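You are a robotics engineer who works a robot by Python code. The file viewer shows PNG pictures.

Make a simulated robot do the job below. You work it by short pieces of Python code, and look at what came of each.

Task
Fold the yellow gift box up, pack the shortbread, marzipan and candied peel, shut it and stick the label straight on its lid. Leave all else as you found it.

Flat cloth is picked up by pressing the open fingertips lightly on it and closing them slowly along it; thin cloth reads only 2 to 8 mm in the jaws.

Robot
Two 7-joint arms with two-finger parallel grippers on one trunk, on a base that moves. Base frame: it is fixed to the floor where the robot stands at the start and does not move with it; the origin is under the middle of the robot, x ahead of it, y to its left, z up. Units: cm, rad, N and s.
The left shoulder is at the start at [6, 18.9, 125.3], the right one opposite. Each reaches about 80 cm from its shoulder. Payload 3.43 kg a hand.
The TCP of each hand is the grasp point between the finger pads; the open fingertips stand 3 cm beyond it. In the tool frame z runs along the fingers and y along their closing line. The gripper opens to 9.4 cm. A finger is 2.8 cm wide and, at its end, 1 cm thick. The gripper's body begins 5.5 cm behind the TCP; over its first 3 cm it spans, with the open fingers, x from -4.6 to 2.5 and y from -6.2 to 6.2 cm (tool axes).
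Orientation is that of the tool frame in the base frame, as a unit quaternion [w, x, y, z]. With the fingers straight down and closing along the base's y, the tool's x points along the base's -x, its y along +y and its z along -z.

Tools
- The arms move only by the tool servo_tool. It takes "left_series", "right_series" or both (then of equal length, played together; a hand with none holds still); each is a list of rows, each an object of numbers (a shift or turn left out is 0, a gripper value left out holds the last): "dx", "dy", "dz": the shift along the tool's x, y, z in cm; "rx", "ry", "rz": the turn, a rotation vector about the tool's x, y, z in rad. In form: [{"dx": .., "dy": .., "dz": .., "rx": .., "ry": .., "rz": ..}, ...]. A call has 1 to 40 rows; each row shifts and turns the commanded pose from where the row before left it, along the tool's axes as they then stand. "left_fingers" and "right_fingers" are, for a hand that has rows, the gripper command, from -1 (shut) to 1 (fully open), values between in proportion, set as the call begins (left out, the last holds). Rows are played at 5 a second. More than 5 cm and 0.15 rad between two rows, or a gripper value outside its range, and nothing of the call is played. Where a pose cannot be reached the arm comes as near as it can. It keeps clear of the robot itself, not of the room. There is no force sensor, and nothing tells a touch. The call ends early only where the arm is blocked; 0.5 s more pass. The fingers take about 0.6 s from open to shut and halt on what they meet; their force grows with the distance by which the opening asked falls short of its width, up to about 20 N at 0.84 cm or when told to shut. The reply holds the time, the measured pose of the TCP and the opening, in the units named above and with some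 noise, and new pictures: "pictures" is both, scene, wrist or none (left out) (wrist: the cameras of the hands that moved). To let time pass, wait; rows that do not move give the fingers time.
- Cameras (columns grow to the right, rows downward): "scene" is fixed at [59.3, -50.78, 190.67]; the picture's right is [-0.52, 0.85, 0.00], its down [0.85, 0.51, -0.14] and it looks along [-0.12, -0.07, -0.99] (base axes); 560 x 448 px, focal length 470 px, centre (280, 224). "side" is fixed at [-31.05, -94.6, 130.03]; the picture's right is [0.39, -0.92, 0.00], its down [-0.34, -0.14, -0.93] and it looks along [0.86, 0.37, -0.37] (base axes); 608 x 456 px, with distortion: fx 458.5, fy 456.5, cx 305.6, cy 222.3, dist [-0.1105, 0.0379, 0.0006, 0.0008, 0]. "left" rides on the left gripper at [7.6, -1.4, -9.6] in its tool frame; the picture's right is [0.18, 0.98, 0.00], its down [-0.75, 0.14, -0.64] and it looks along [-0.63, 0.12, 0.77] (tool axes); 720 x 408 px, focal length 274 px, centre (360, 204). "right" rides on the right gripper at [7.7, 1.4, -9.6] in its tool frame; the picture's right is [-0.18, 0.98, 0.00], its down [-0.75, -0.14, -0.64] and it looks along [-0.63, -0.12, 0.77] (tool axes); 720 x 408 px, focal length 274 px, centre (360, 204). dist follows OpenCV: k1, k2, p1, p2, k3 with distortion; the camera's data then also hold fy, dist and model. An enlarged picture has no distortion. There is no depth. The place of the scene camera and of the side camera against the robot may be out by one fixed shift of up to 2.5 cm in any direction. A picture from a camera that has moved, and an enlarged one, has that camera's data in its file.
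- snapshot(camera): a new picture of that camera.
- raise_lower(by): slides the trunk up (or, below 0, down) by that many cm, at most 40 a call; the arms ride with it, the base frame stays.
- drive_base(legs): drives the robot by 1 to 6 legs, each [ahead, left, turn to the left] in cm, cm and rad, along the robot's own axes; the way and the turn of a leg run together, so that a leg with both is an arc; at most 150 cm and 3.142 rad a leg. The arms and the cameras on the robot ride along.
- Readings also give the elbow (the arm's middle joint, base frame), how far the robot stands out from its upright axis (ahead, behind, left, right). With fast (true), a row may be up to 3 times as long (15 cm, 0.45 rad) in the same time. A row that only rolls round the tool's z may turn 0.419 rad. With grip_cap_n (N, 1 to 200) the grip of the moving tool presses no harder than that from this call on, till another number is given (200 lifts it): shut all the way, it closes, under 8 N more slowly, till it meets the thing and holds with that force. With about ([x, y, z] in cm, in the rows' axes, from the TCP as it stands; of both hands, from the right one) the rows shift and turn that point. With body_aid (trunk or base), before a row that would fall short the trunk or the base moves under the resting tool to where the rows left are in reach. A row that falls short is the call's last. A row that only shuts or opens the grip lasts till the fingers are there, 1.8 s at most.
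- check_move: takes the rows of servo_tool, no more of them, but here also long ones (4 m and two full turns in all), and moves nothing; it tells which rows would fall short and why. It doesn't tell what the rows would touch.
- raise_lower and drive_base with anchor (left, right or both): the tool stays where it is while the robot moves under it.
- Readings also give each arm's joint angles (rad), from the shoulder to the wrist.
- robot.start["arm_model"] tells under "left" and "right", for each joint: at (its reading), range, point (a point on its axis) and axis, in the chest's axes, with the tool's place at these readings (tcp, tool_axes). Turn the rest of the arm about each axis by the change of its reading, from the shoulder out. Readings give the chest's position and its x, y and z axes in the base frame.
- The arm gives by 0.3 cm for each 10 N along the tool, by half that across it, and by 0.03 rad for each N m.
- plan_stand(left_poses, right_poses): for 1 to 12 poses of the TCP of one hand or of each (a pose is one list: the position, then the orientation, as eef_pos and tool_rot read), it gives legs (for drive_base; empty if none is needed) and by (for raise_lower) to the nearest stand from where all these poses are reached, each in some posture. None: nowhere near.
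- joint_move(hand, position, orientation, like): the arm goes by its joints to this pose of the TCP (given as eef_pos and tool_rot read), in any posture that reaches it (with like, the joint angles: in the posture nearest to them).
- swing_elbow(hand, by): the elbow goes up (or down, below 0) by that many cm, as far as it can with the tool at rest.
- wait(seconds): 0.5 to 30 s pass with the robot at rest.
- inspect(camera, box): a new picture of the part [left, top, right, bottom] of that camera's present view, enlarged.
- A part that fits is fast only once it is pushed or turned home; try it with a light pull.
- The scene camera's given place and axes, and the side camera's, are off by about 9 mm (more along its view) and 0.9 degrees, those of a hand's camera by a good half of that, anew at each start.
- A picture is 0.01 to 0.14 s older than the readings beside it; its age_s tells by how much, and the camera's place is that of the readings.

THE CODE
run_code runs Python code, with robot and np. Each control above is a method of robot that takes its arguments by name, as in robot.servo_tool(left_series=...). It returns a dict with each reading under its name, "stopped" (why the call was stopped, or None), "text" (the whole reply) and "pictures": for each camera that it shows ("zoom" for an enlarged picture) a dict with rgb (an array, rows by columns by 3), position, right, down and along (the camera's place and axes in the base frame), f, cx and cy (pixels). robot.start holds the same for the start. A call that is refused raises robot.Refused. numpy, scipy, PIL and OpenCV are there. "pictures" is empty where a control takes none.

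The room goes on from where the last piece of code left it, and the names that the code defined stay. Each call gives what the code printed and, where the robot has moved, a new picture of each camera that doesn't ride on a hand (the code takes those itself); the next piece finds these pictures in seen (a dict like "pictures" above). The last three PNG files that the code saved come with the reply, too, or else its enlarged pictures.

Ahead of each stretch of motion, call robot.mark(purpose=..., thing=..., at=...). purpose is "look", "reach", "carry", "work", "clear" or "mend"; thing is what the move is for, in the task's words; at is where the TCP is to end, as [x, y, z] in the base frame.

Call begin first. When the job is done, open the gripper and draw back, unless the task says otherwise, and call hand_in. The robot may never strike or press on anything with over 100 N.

Request:
begin()

```text
The code runs in /workdir/runs/start0.
clock: 0.0
left_eef_pos: [40.86, -7.16, 102.76]
left_tool_rot: [-0.001, 0.001, 1.0, 0.001]
left_opening: 9.41
left_joint angles: [-0.637, 0.679, 0.293, 1.569, 0.002, 0.599, 0.637]
left_elbow: [26.18, 3.91, 143.66]
right_eef_pos: [17.44, -52.95, 108.87]
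right_tool_rot: [-0.001, 0.0, 1.0, 0.002]
right_opening: 9.39
right_joint angles: [1.25, 0.227, 0.552, 1.747, 0.0, 0.614, -1.25]
right_elbow: [11.44, -35.3, 149.78]
trunk travel left (down, up): [-82.5, 16.5]
robot x, y, heading: [0.23, 0.07, 0.001]
stands out: [46.3, 23.0, 27.8, 59.1]
chest position: [0.11, -0.09, 125.23]
chest axes: [[1.0, 0.0, -0.0009], [0.0, 1.0, 0.0018], [0.0009, -0.0018, 1.0]]
at 0 s; pictures: scene, side
```

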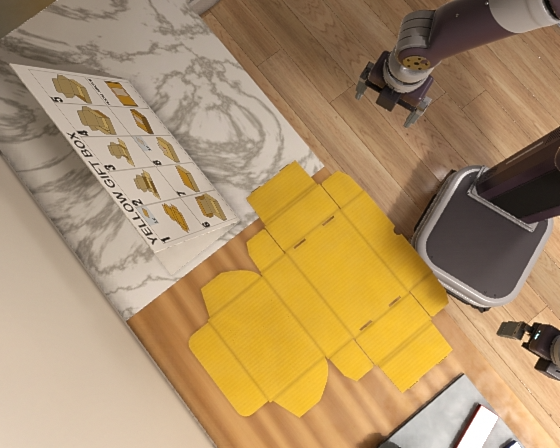

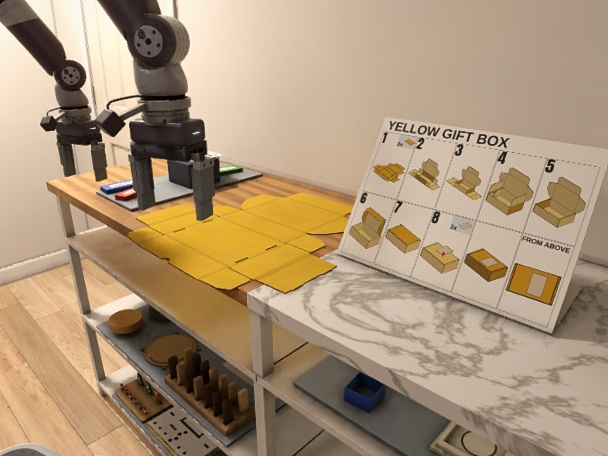

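```python
import os, json
print(os.getcwd())
print({k:(v if k not in('pictures','arm_model','text') else '..') for k,v in robot.start.items()})
for k,v in robot.start['pictures'].items():
    print(k,{a:b for a,b in v.items() if a!='rgb'})
print(robot.start['arm_model'])
r=robot.inspect(camera='side',box=[335,110,608,340])
print(r['text'])
r=robot.inspect(camera='side',box=[80,130,280,250])
r=robot.inspect(camera='scene',box=[0,50,250,270])
```

```text
/workdir/runs/start0
{'stopped': None, 'text': '..', 'clock': 0.0, 'left_eef_pos': [40.86, -7.16, 102.76], 'left_tool_rot': [-0.001, 0.001, 1.0, 0.001], 'left_opening': 9.41, 'left_joint angles': [-0.637, 0.679, 0.293, 1.569, 0.002, 0.599, 0.637], 'left_elbow': [26.18, 3.91, 143.66], 'right_eef_pos': [17.44, -52.95, 108.87], 'right_tool_rot': [-0.001, 0.0, 1.0, 0.002], 'right_opening': 9.39, 'right_joint angles': [1.25, 0.227, 0.552, 1.747, 0.0, 0.614, -1.25], 'right_elbow': [11.44, -35.3, 149.78], 'trunk travel left (down, up)': [-82.5, 16.5], 'robot x, y, heading': [0.23, 0.07, 0.001], 'stands out': [46.3, 23.0, 27.8, 59.1], 'chest position': [0.11, -0.09, 125.23], 'chest axes': [[1.0, 0.0, -0.0009], [0.0, 1.0, 0.0018], [0.0009, -0.0018, 1.0]], 'pictures': '..', 'arm_model': '..'}
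scene {'position': array([ 59.3 , -50.78, 190.67]), 'right': array([-0.5187,  0.855 ,  0.    ]), 'down': array([ 0.8469,  0.5138, -0.1372]), 'along': array([-0.1173, -0.0711, -0.9905]), 'f': 470.4, 'cx': 280.0, 'cy': 224.0, 'age_s': 0.046}
right {'position': array([  9.61, -51.5 , 118.53]), 'right': array([1.852e-01, 9.827e-01, 2.000e-04]), 'down': array([ 0.7546, -0.1423,  0.6405]), 'along': array([ 0.6294, -0.1186, -0.7679]), 'f': 273.7, 'cx': 360.0, 'cy': 204.0, 'age_s': 0.035}
left {'position': array([ 33.18,  -8.46, 112.46]), 'right': array([-1.852e-01,  9.827e-01,  9.000e-04]), 'down': array([0.7535, 0.1415, 0.6421]), 'along': array([ 0.6308,  0.1196, -0.7666]), 'f': 273.7, 'cx': 360.0, 'cy': 204.0, 'age_s': 0.047}
side {'position': array([-31.05, -94.6 , 130.03]), 'right': array([ 0.3944, -0.9189,  0.    ]), 'down': array([-0.3363, -0.1443, -0.9306]), 'along': array([ 0.8552,  0.367 , -0.366 ]), 'f': 458.5, 'cx': 305.6, 'cy': 222.3, 'fy': 456.5, 'dist': array([-0.1105,  0.0379,  0.0006,  0.0008,  0.    ]), 'model': 'radial', 'age_s': 0.031}
{'left': {'at': [-0.63739, 0.67963, 0.29322, 1.56888, 0.00105, 0.59935, 0.63652], 'range': [[-2.25147, 2.25147], [-0.31416, 2.70526], [-0.45379, 1.65806], [0.03491, 2.56563], [-2.86234, 2.86234], [-2.00713, 0.95993], [-3.00197, 3.00197]], 'point': [[5.89, 19.09, -9.99], [5.88, 19.1, 0.01], [13.89, 13.19, 12.38], [26.0, 4.23, 18.48], [32.23, -0.39, 13.31], [40.59, -6.6, -1.85], [40.6, -6.62, -8.85]], 'axis': [[-0.0009, 0.0018, 1.0], [0.5951, 0.8037, -0.0009], [0.5951, 0.8037, -0.0009], [0.5951, 0.8037, -0.0009], [-0.4545, 0.3374, 0.8243], [0.5944, 0.8042, -0.0014], [-0.0011, 0.0026, 1.0]], 'slides': [False, False, False, False, False, False, False], 'tcp': [40.61, -6.65, -22.35], 'tool_axes': [[-1.0, 0.0, -0.0011], [0.0, 1.0, -0.0026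], [0.0011, -0.0026, -1.0]]}, 'right': {'at': [1.24913, 0.22707, 0.55117, 1.7476, -0.00052, 0.61505, -1.24878], 'range': [[-2.25147, 2.25147], [-0.31416, 2.70526], [-0.45379, 1.65806], [0.03491, 2.56563], [-2.86234, 2.86234], [-2.00713, 0.95993], [-3.00197, 3.00197]], 'point': [[5.89, -18.68, -9.92], [5.88, -18.66, 0.08], [7.0, -22.03, 15.55], [11.3, -34.93, 24.45], [13.78, -42.36, 19.41], [17.15, -52.47, 4.41], [17.15, -52.49, -2.59]], 'axis': [[0.0009, -0.0018, -1.0], [0.9487, 0.3161, 0.0003], [0.9487, 0.3161, 0.0003], [0.9487, 0.3161, 0.0003], [0.1833, -0.5494, -0.8152], [0.9486, 0.3165, 0.0], [0.0009, -0.0025, -1.0]], 'slides': [False, False, False, False, False, False, False], 'tcp': [17.17, -52.52, -16.09], 'tool_axes': [[-1.0, -0.0001, -0.0009], [-0.0001, 1.0, -0.0025], [0.0009, -0.0025, -1.0]]}}
1.87 times; it has an f, cx and cy of its own
at 0 s; pictures: 002_zoom.png, 003_zoom.png, 004_zoom.png
```

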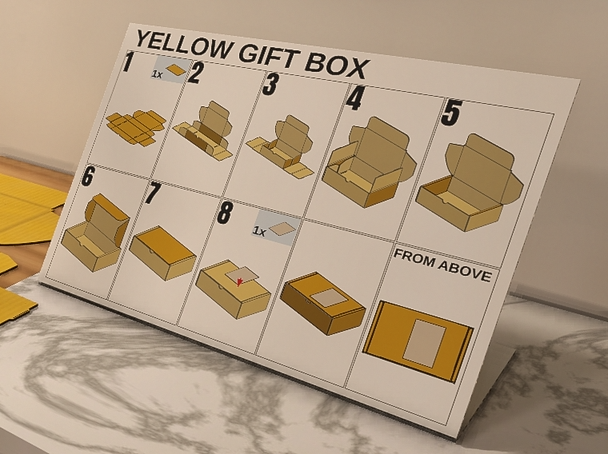

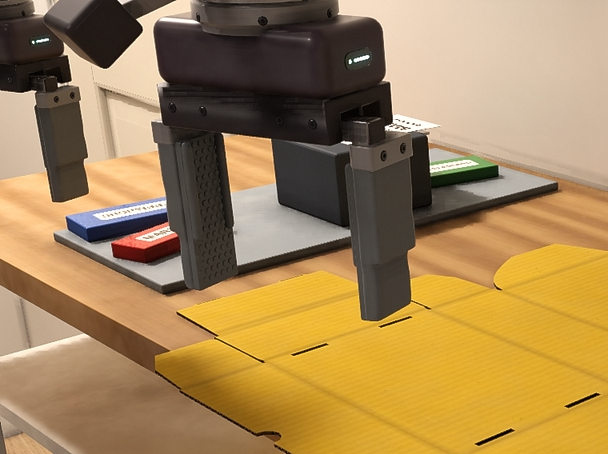

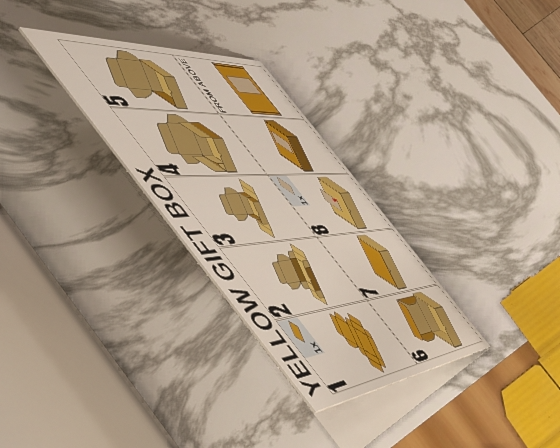

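```python
from PIL import Image
import cv2
def save(img,name):
    Image.fromarray(np.asarray(img).astype(np.uint8)).save(name)
def zoom(cam,box):
    return robot.inspect(camera=cam,box=box)['pictures']['zoom']
ims=[]
for b in [[365,125,455,200],[440,135,530,210],[510,155,600,230],[345,190,435,265],[415,205,505,280],[490,235,580,310]]:
    z=zoom('side',b); ims.append(z['rgb']); print(z['rgb'].shape)
h=min(i.shape[0] for i in ims);w=min(i.shape[1] for i in ims)
save(np.hstack([i[:h,:w] for i in ims[:3]]),'a.png')
save(np.hstack([i[:h,:w] for i in ims[3:]]),'b.png')
save(zoom('scene',[170,140,480,430])['rgb'],'c.png')
```

```text
(454, 608, 3)
(454, 608, 3)
(454, 608, 3)
(454, 608, 3)
(454, 608, 3)
(454, 608, 3)
at 0 s; pictures: a.png, b.png, c.png
```

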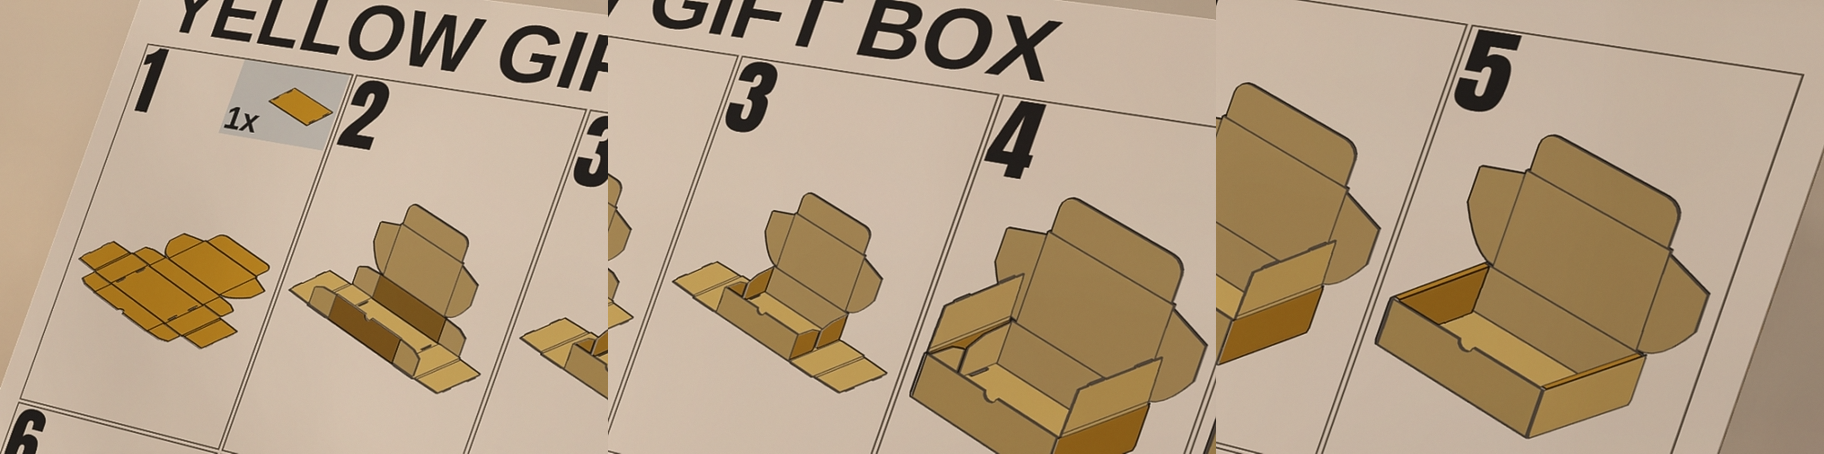

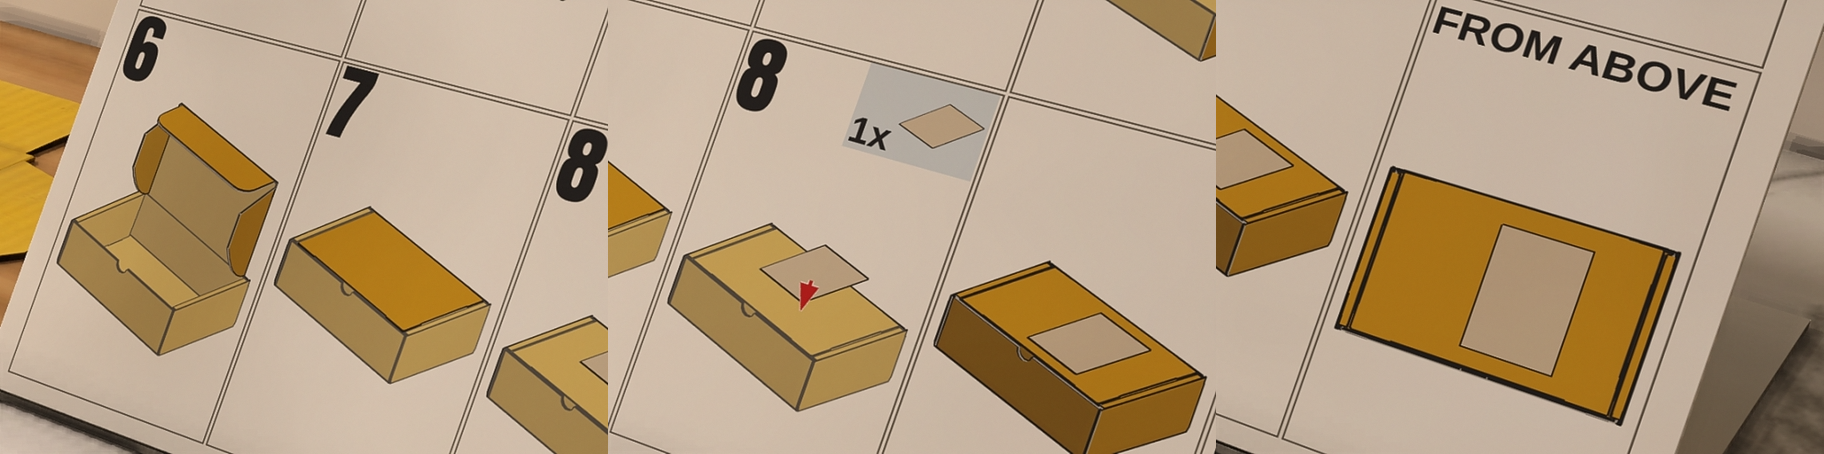

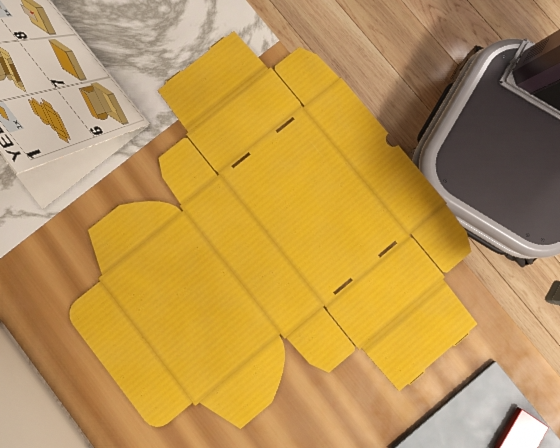

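```python
L=robot.snapshot(camera='left')['pictures']['left']; R=robot.snapshot(camera='right')['pictures']['right']
save(L['rgb'],'a.png'); save(R['rgb'],'b.png')
save(zoom('scene',[370,320,560,448])['rgb'],'c.png')
```

```text
at 0 s; pictures: a.png, b.png, c.png
```

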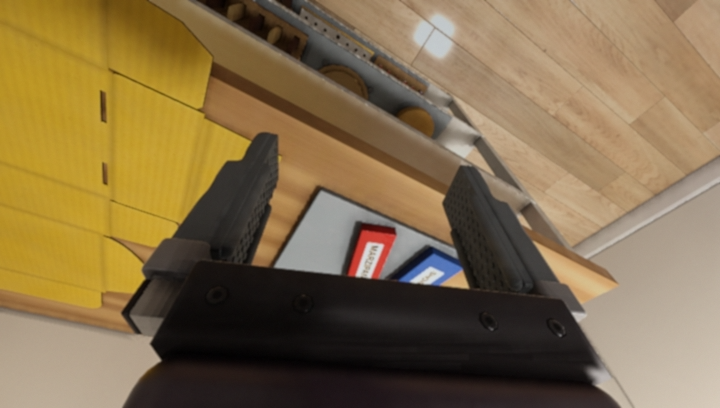

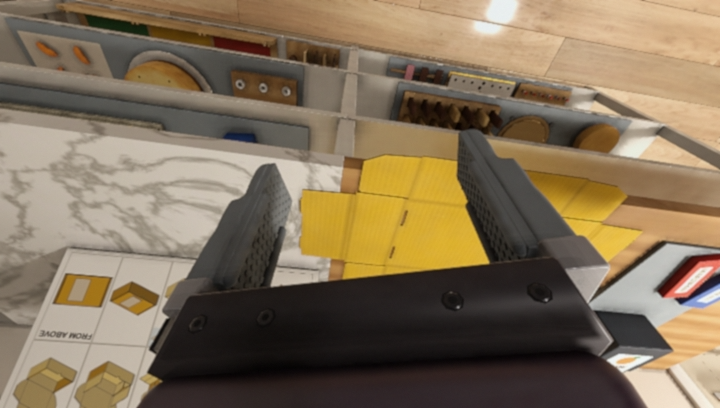

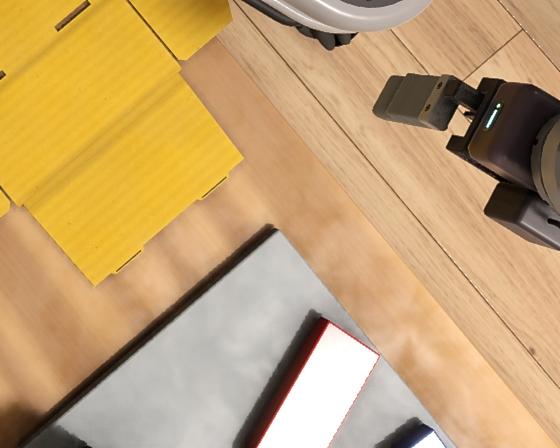

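```python
def ray(c,u,v):
    x=(u-c['cx'])/c['f']; y=(v-c['cy'])/c.get('fy',c['f'])
    if 'dist' in c and c['dist'] is not None and np.any(np.asarray(c['dist'])!=0):
        K=np.array([[c['f'],0,c['cx']],[0,c['fy'],c['cy']],[0,0,1.]])
        p=cv2.undistortPoints(np.array([[[u,v]]],float),K,np.asarray(c['dist'],float))[0,0]; x,y=p
    d=np.asarray(c['along'])+x*np.asarray(c['right'])+y*np.asarray(c['down'])
    return np.asarray(c['position'],float),d/np.linalg.norm(d)
def onz(c,u,v,z):
    o,d=ray(c,u,v); return o+d*(z-o[2])/d[2]
def proj(c,P):
    P=np.atleast_2d(np.asarray(P,float))-np.asarray(c['position'])
    x=P@c['right']; y=P@c['down']; z=P@c['along']
    x=x/z;y=y/z
    if 'dist' in c and c['dist'] is not None:
        k1,k2,p1,p2,k3=c['dist']; r2=x*x+y*y; s=1+k1*r2+k2*r2*r2+k3*r2**3
        x,y=x*s+2*p1*x*y+p2*(r2+2*x*x), y*s+p1*(r2+2*y*y)+2*p2*x*y
    return np.stack([c['cx']+c['f']*x,c['cy']+c.get('fy',c['f'])*y],1)
def tri(obs):
    A=np.zeros((3,3));b=np.zeros(3)
    for c,u,v in obs:
        o,d=ray(c,u,v); M=np.eye(3)-np.outer(d,d);A+=M;b+=M@o
    P=np.linalg.solve(A,b)
    res=[np.linalg.norm((np.eye(3)-np.outer(ray(c,u,v)[1],ray(c,u,v)[1]))@(P-ray(c,u,v)[0])) for c,u,v in obs]
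    return P,res
Z1=zoom('scene',[230,150,390,278]); Z2=zoom('scene',[310,250,470,400]); Z3=zoom('side',[120,180,360,310])
for z in (Z1,Z2,Z3): print({a:b for a,b in z.items() if a!='rgb'}, z['rgb'].shape)
up=lambda im,s=2: cv2.resize(im,None,fx=s,fy=s,interpolation=cv2.INTER_CUBIC)
save(up(Z1['rgb']),'a.png');save(up(Z2['rgb']),'b.png');save(up(Z3['rgb']),'c.png')
```

```text
{'position': array([ 59.3 , -50.78, 190.67]), 'right': array([-0.5187,  0.855 ,  0.    ]), 'down': array([ 0.8469,  0.5138, -0.1372]), 'along': array([-0.1173, -0.0711, -0.9905]), 'f': 1646.3, 'cx': 175.0, 'cy': 259.0, 'age_s': 0.046} (448, 560, 3)
{'position': array([ 59.3 , -50.78, 190.67]), 'right': array([-0.5187,  0.855 ,  0.    ]), 'down': array([ 0.8469,  0.5138, -0.1372]), 'along': array([-0.1173, -0.0711, -0.9905]), 'f': 1404.9, 'cx': -48.5, 'cy': -77.7, 'age_s': 0.046} (448, 560, 3)
{'position': array([-31.05, -94.6 , 130.03]), 'right': array([ 0.3944, -0.9189,  0.    ]), 'down': array([-0.3363, -0.1443, -0.9306]), 'along': array([ 0.8552,  0.367 , -0.366 ]), 'f': 1140.2, 'cx': 472.1, 'cy': 169.1, 'age_s': 0.031} (454, 608, 3)
at 0 s; pictures: a.png, b.png, c.png
```

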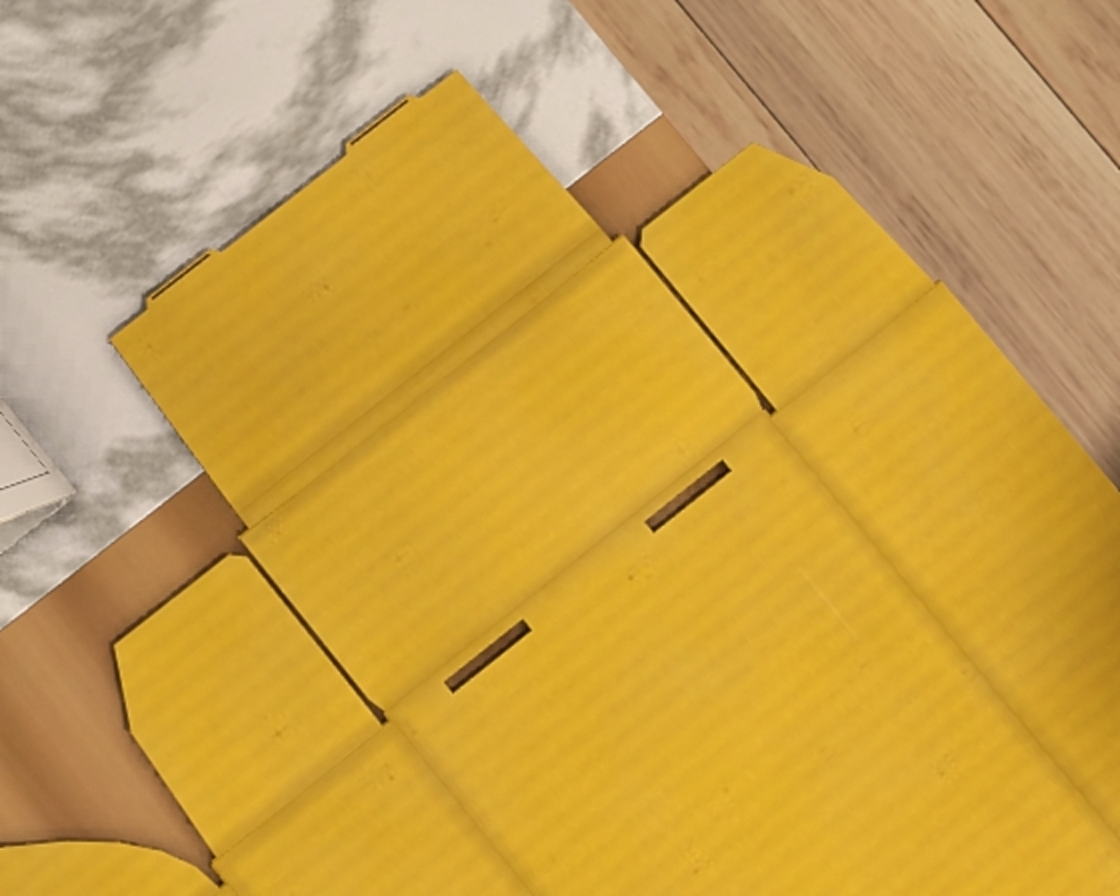

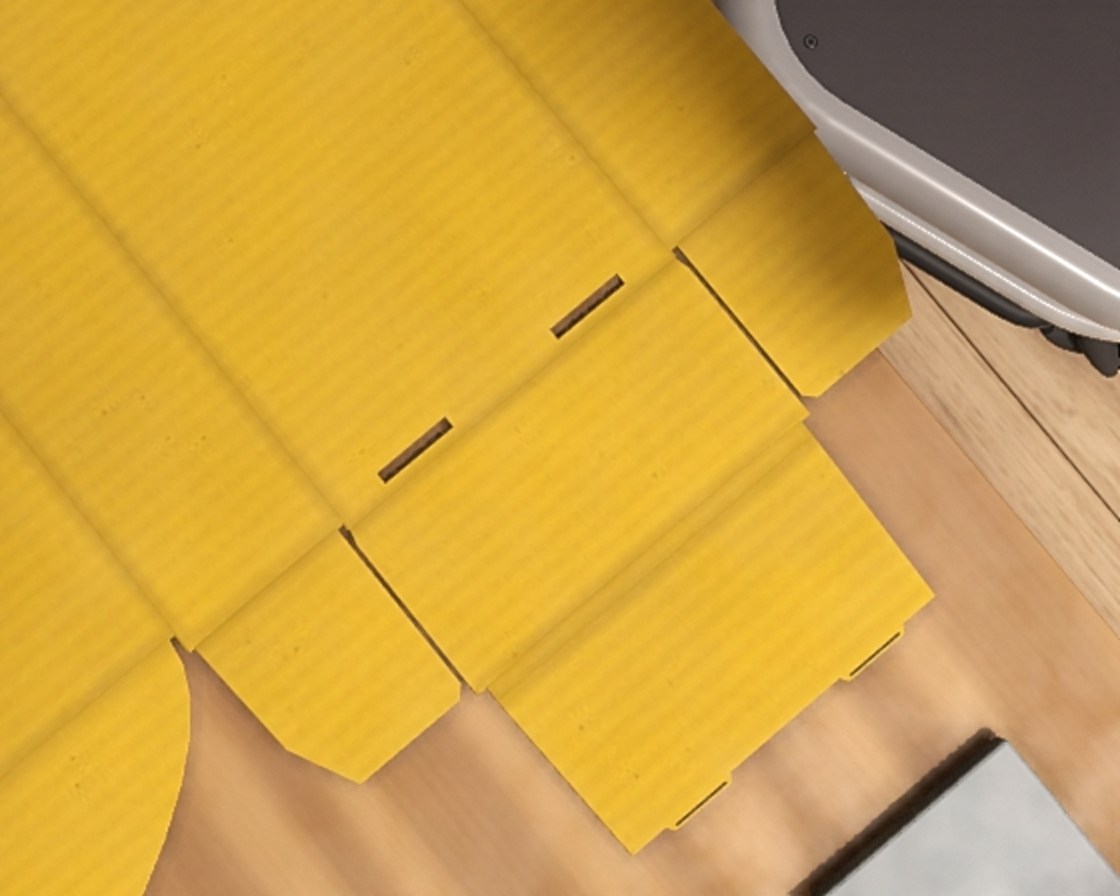

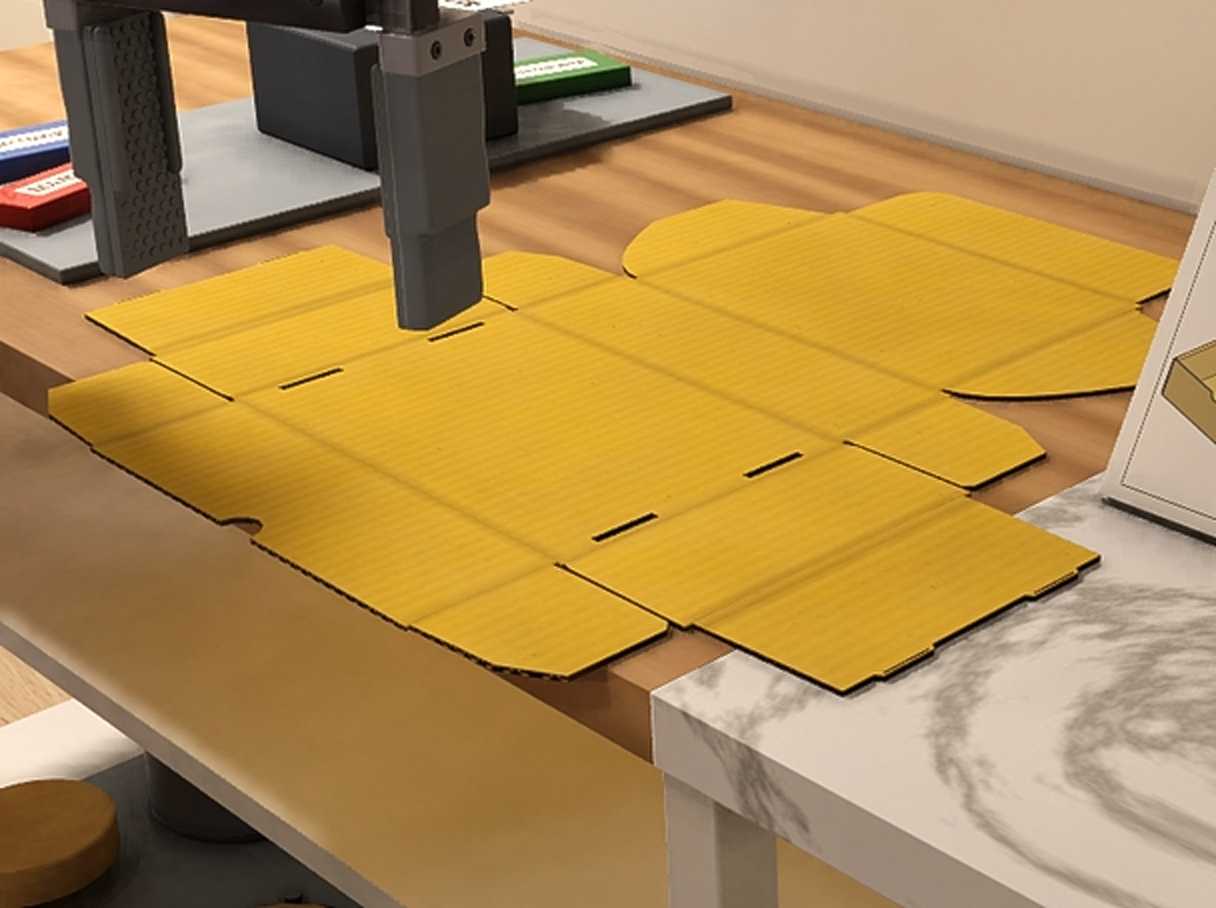

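```python
ZR=zoom('right',[290,140,470,290]); ZL=zoom('left',[40,40,240,260])
print({a:b for a,b in ZR.items() if a!='rgb'},ZR['rgb'].shape);print({a:b for a,b in ZL.items() if a!='rgb'},ZL['rgb'].shape)
save(up(ZR['rgb']),'a.png');save(up(ZL['rgb']),'b.png')
h=lambda c,u,v:(c,u/2,v/2)
pts={'slotFR':[h(Z1,688,496),h(Z3,624,527)],'slotBR':[h(Z1,488,656),h(Z3,773,465)],
'inFR':[h(Z1,456,70),h(Z3,842,690)],'inBR':[h(Z1,110,340),h(Z3,1100,557)],
'bFR':[h(Z1,771,411),h(Z3,558,565)],'bBR':[h(Z1,384,720),h(Z3,846,442)],
'slotFL':[h(Z2,587,306),h(Z3,311,378)],'slotBL':[h(Z2,415,450),h(Z3,456,331)],
'inFL':[h(Z2,935,596),h(Z3,86,315)],'inBL':[h(Z2,633,854),h(Z3,331,245)],
'bFL':[h(Z2,677,250),h(Z3,232,399)],'bBL':[h(Z2,343,527),h(Z3,516,309)]}
for k,o in pts.items():
    P,res=tri(o);print(k,P.round(2),np.round(res,2))
```

```text
{'position': array([  9.61, -51.5 , 118.53]), 'right': array([1.852e-01, 9.827e-01, 2.000e-04]), 'down': array([ 0.7546, -0.1423,  0.6405]), 'along': array([ 0.6294, -0.1186, -0.7679]), 'f': 744.4, 'cx': 305.6, 'cy': 174.1, 'age_s': 0.035} (408, 720, 3)
{'position': array([ 33.18,  -8.46, 112.46]), 'right': array([-1.852e-01,  9.827e-01,  9.000e-04]), 'down': array([0.7535, 0.1415, 0.6421]), 'along': array([ 0.6308,  0.1196, -0.7666]), 'f': 507.5, 'cx': 667.6, 'cy': 304.1, 'age_s': 0.047} (408, 720, 3)
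slotFR [ 41.11 -49.39  88.62] [0.03 0.03]
slotBR [ 48.73 -52.23  88.72] [0.05 0.05]
inFR [ 33.14 -62.88  88.35] [0.17 0.17]
inBR [ 46.38 -67.83  88.46] [0.3 0.3]
bFR [ 37.4  -48.53  88.46] [0.02 0.02]
bBR [ 52.14 -54.03  88.72] [0.12 0.12]
slotFL [ 48.62 -28.27  88.88] [0.31 0.31]
slotBL [ 56.24 -31.09  88.99] [0.25 0.25]
inFL [ 50.97 -12.7   88.84] [0.44 0.44]
inBL [ 64.2  -17.66  89.09] [0.37 0.37]
bFL [ 45.2  -26.46  88.83] [0.32 0.32]
bBL [ 59.94 -32.04  89.02] [0.13 0.13]
at 0 s; pictures: a.png, b.png
```

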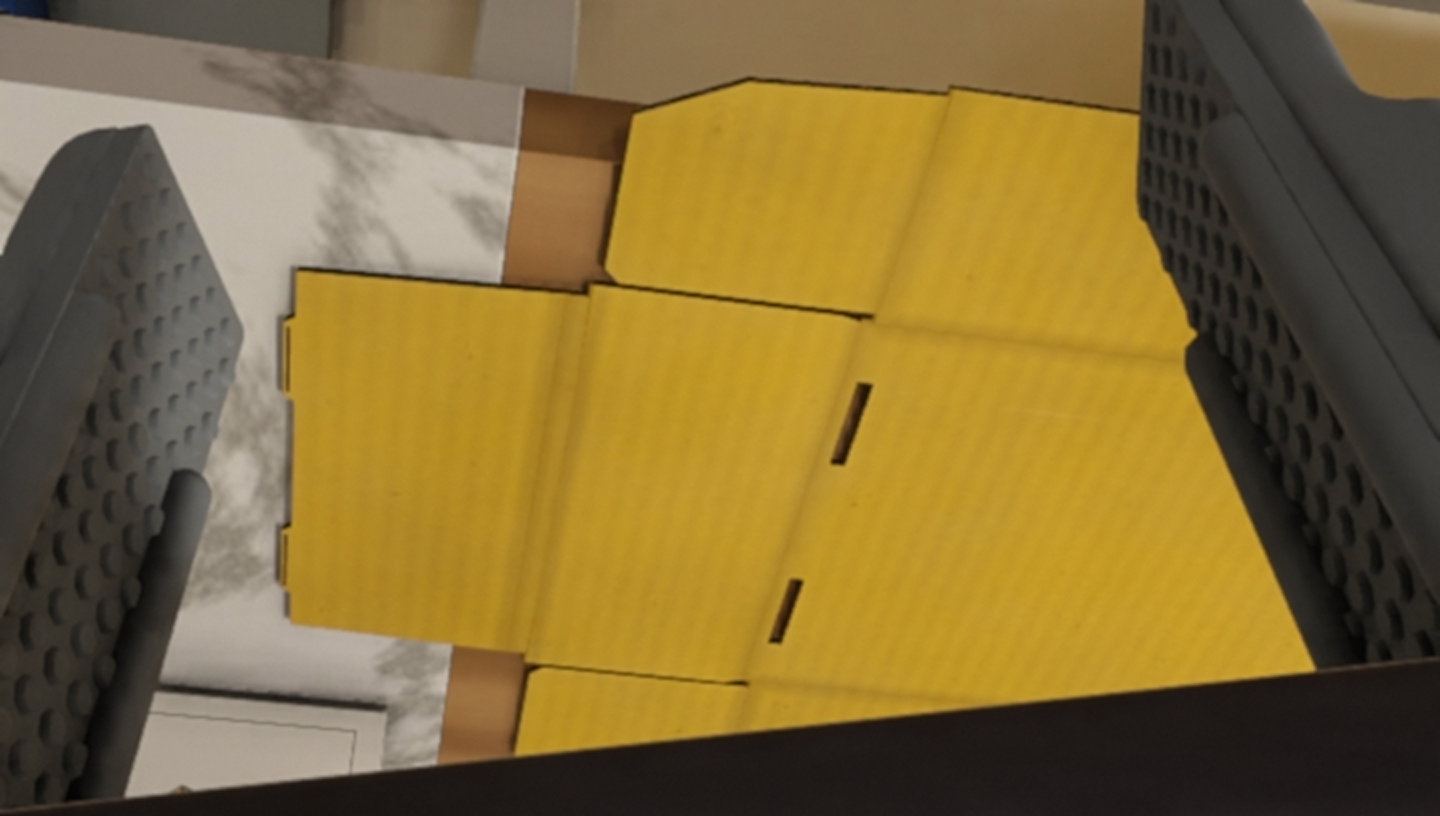

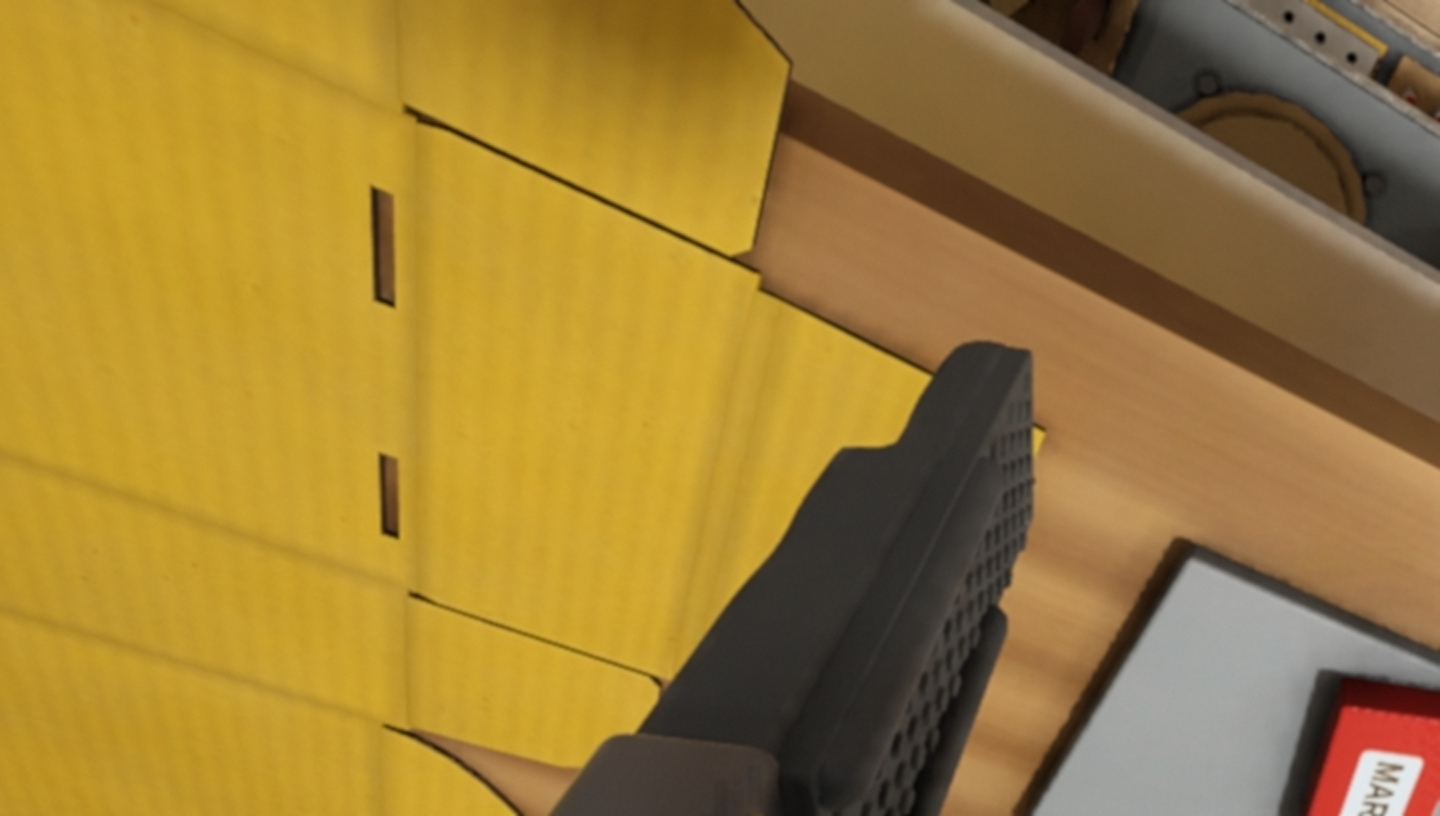

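```python
ZA=zoom('scene',[345,60,445,140]); ZB=zoom('scene',[485,300,560,360]); ZC=zoom('side',[125,140,235,230]); ZD=zoom('side',[45,125,125,190])
save(np.hstack([up(ZA['rgb'],1.5),up(ZB['rgb'],1.5)]),'a.png')
save(np.hstack([up(ZC['rgb'],1.5),up(ZD['rgb'],1.5)]),'b.png')
ZT=zoom('side',[170,135,270,210]); ZT2=zoom('right',[590,220,720,400])
save(np.hstack([up(ZT['rgb'],1.5)[:612],up(ZT2['rgb'],1.5)[:612]]),'c.png')
for z in (ZA,ZB,ZC,ZD,ZT,ZT2): print(z['rgb'].shape,z['f'],z['cx'],z['cy'])
```

```text
(448, 560, 3) 2634.1 -364.0 918.4
(448, 560, 3) 3512.2 -1530.7 -567.5
(454, 608, 3) 2256.2 932.3 415.6
(454, 608, 3) 3030.9 1808.9 672.9
(454, 608, 3) 2719.7 817.7 527.5
(408, 720, 3) 620.3 -96.0 -36.3
at 0 s; pictures: a.png, b.png, c.png
```

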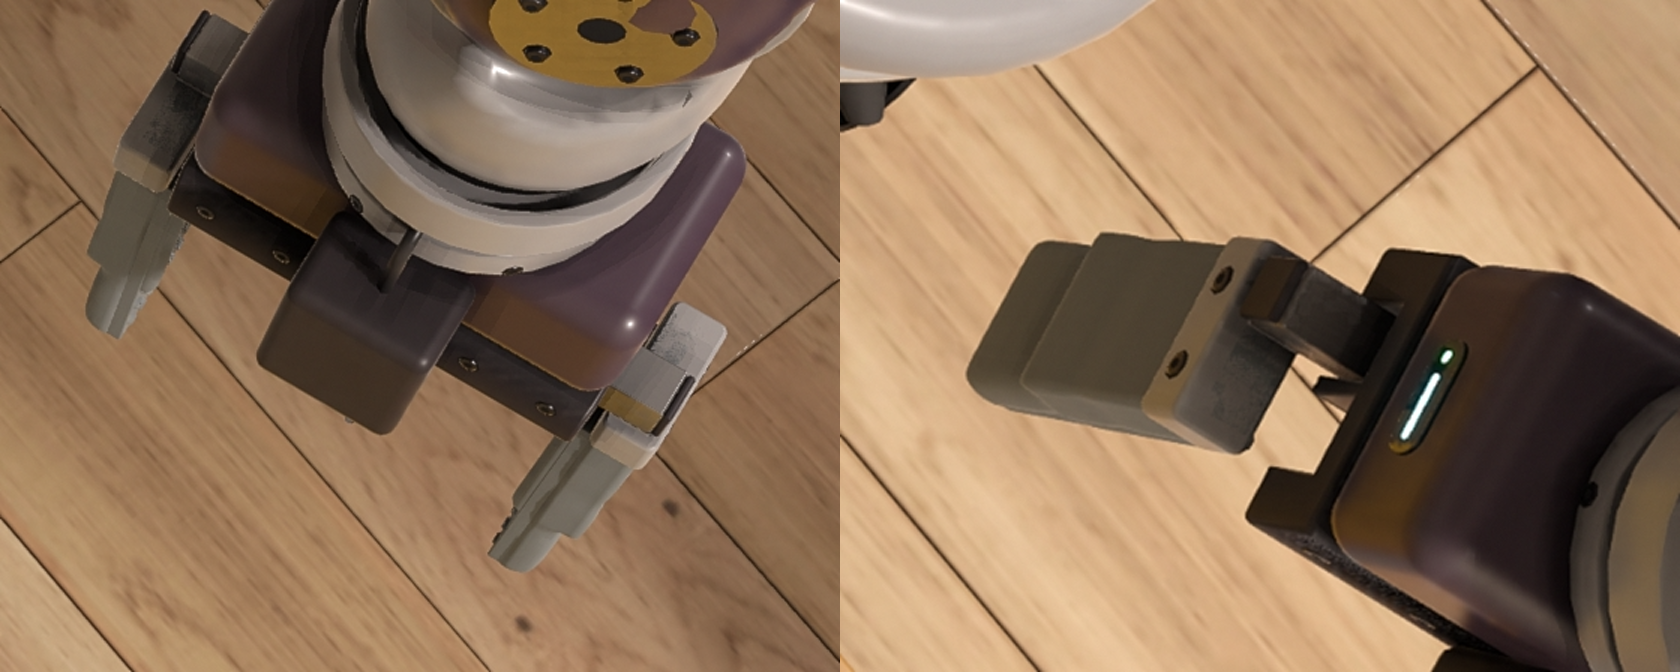

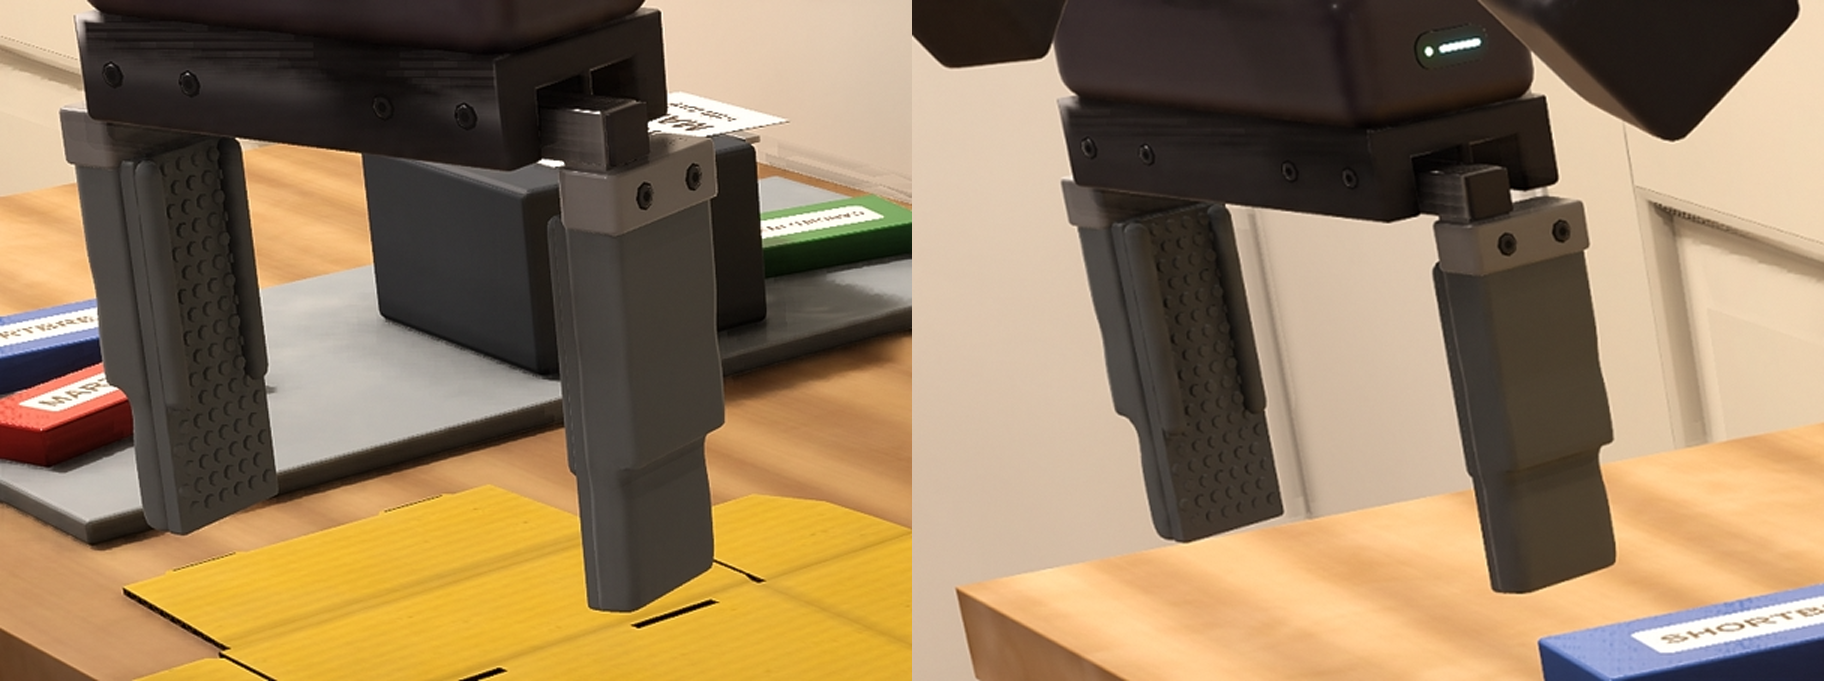

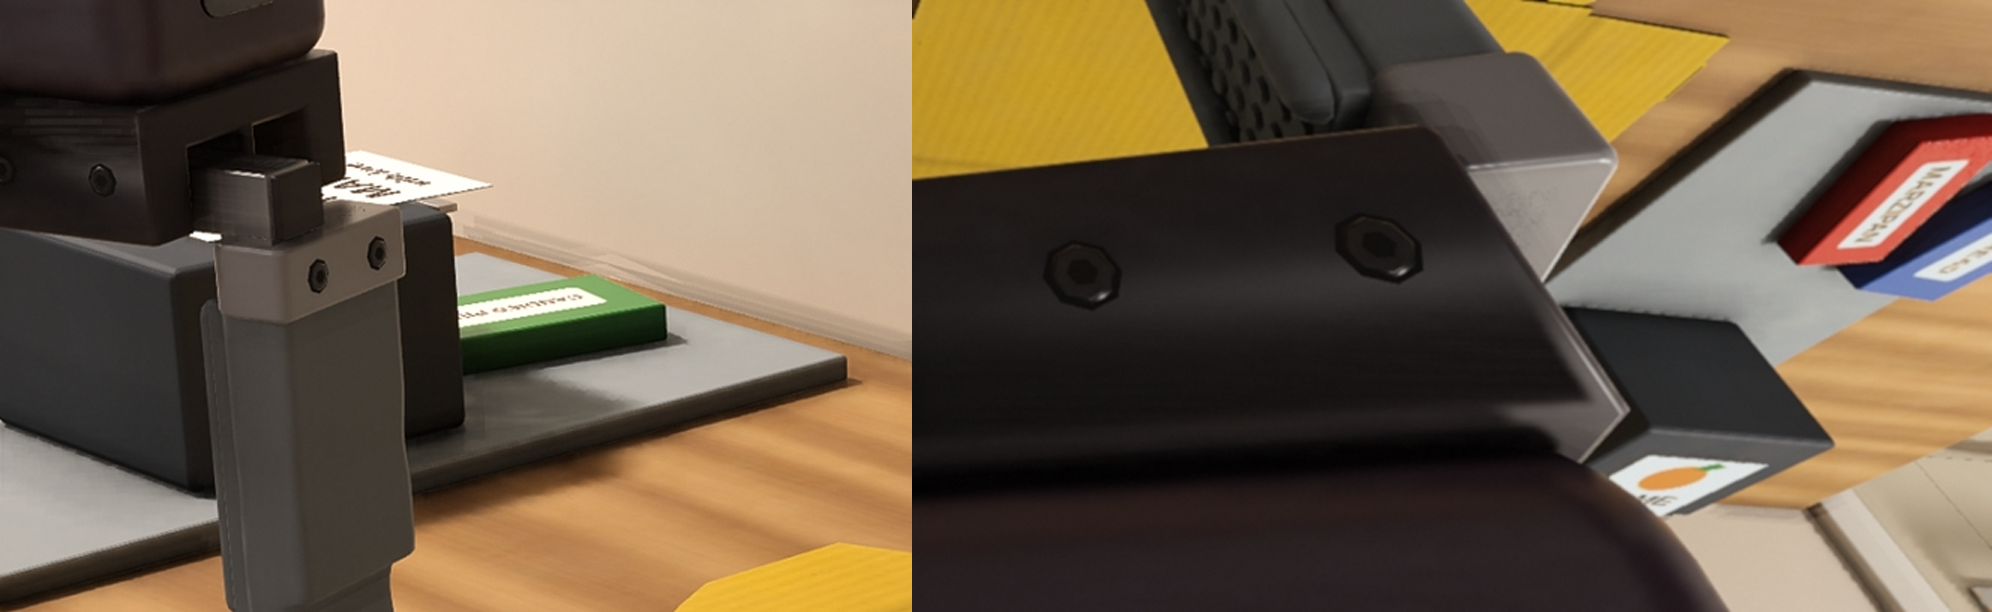

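```python
from scipy.spatial.transform import Rotation as Rot
from scipy.optimize import least_squares
def q2R(q): return Rot.from_quat([q[1],q[2],q[3],q[0]]).as_matrix()
def R2q(R):
    q=Rot.from_matrix(R).as_quat(); return [q[3],q[0],q[1],q[2]]
S0=robot.start
ZR2=zoom('right',[220,110,520,280]); ZL2=zoom('left',[220,110,520,280])
save(up(ZR2['rgb']),'a.png');save(up(ZL2['rgb']),'b.png')
for hand,Zc in (('right',ZR2),('left',ZL2)):
    Rm=q2R(S0[hand+'_tool_rot']);p=np.array(S0[hand+'_eef_pos'])
    for sx in (1,-1):
        for sy in (1,-1):
            print(hand,sx,sy,(2*proj(Zc,p+Rm@np.array([1.3*sx,4.7*sy,3.0]))).round(0))
```

```text
right 1 1 [[1104.   95.]]
right 1 -1 [[237. 242.]]
right -1 1 [[1099.  305.]]
right -1 -1 [[320. 422.]]
left 1 1 [[1100.  225.]]
left 1 -1 [[227.  73.]]
left -1 1 [[1016.  408.]]
left -1 -1 [[233. 286.]]
at 0 s; pictures: a.png, b.png
```

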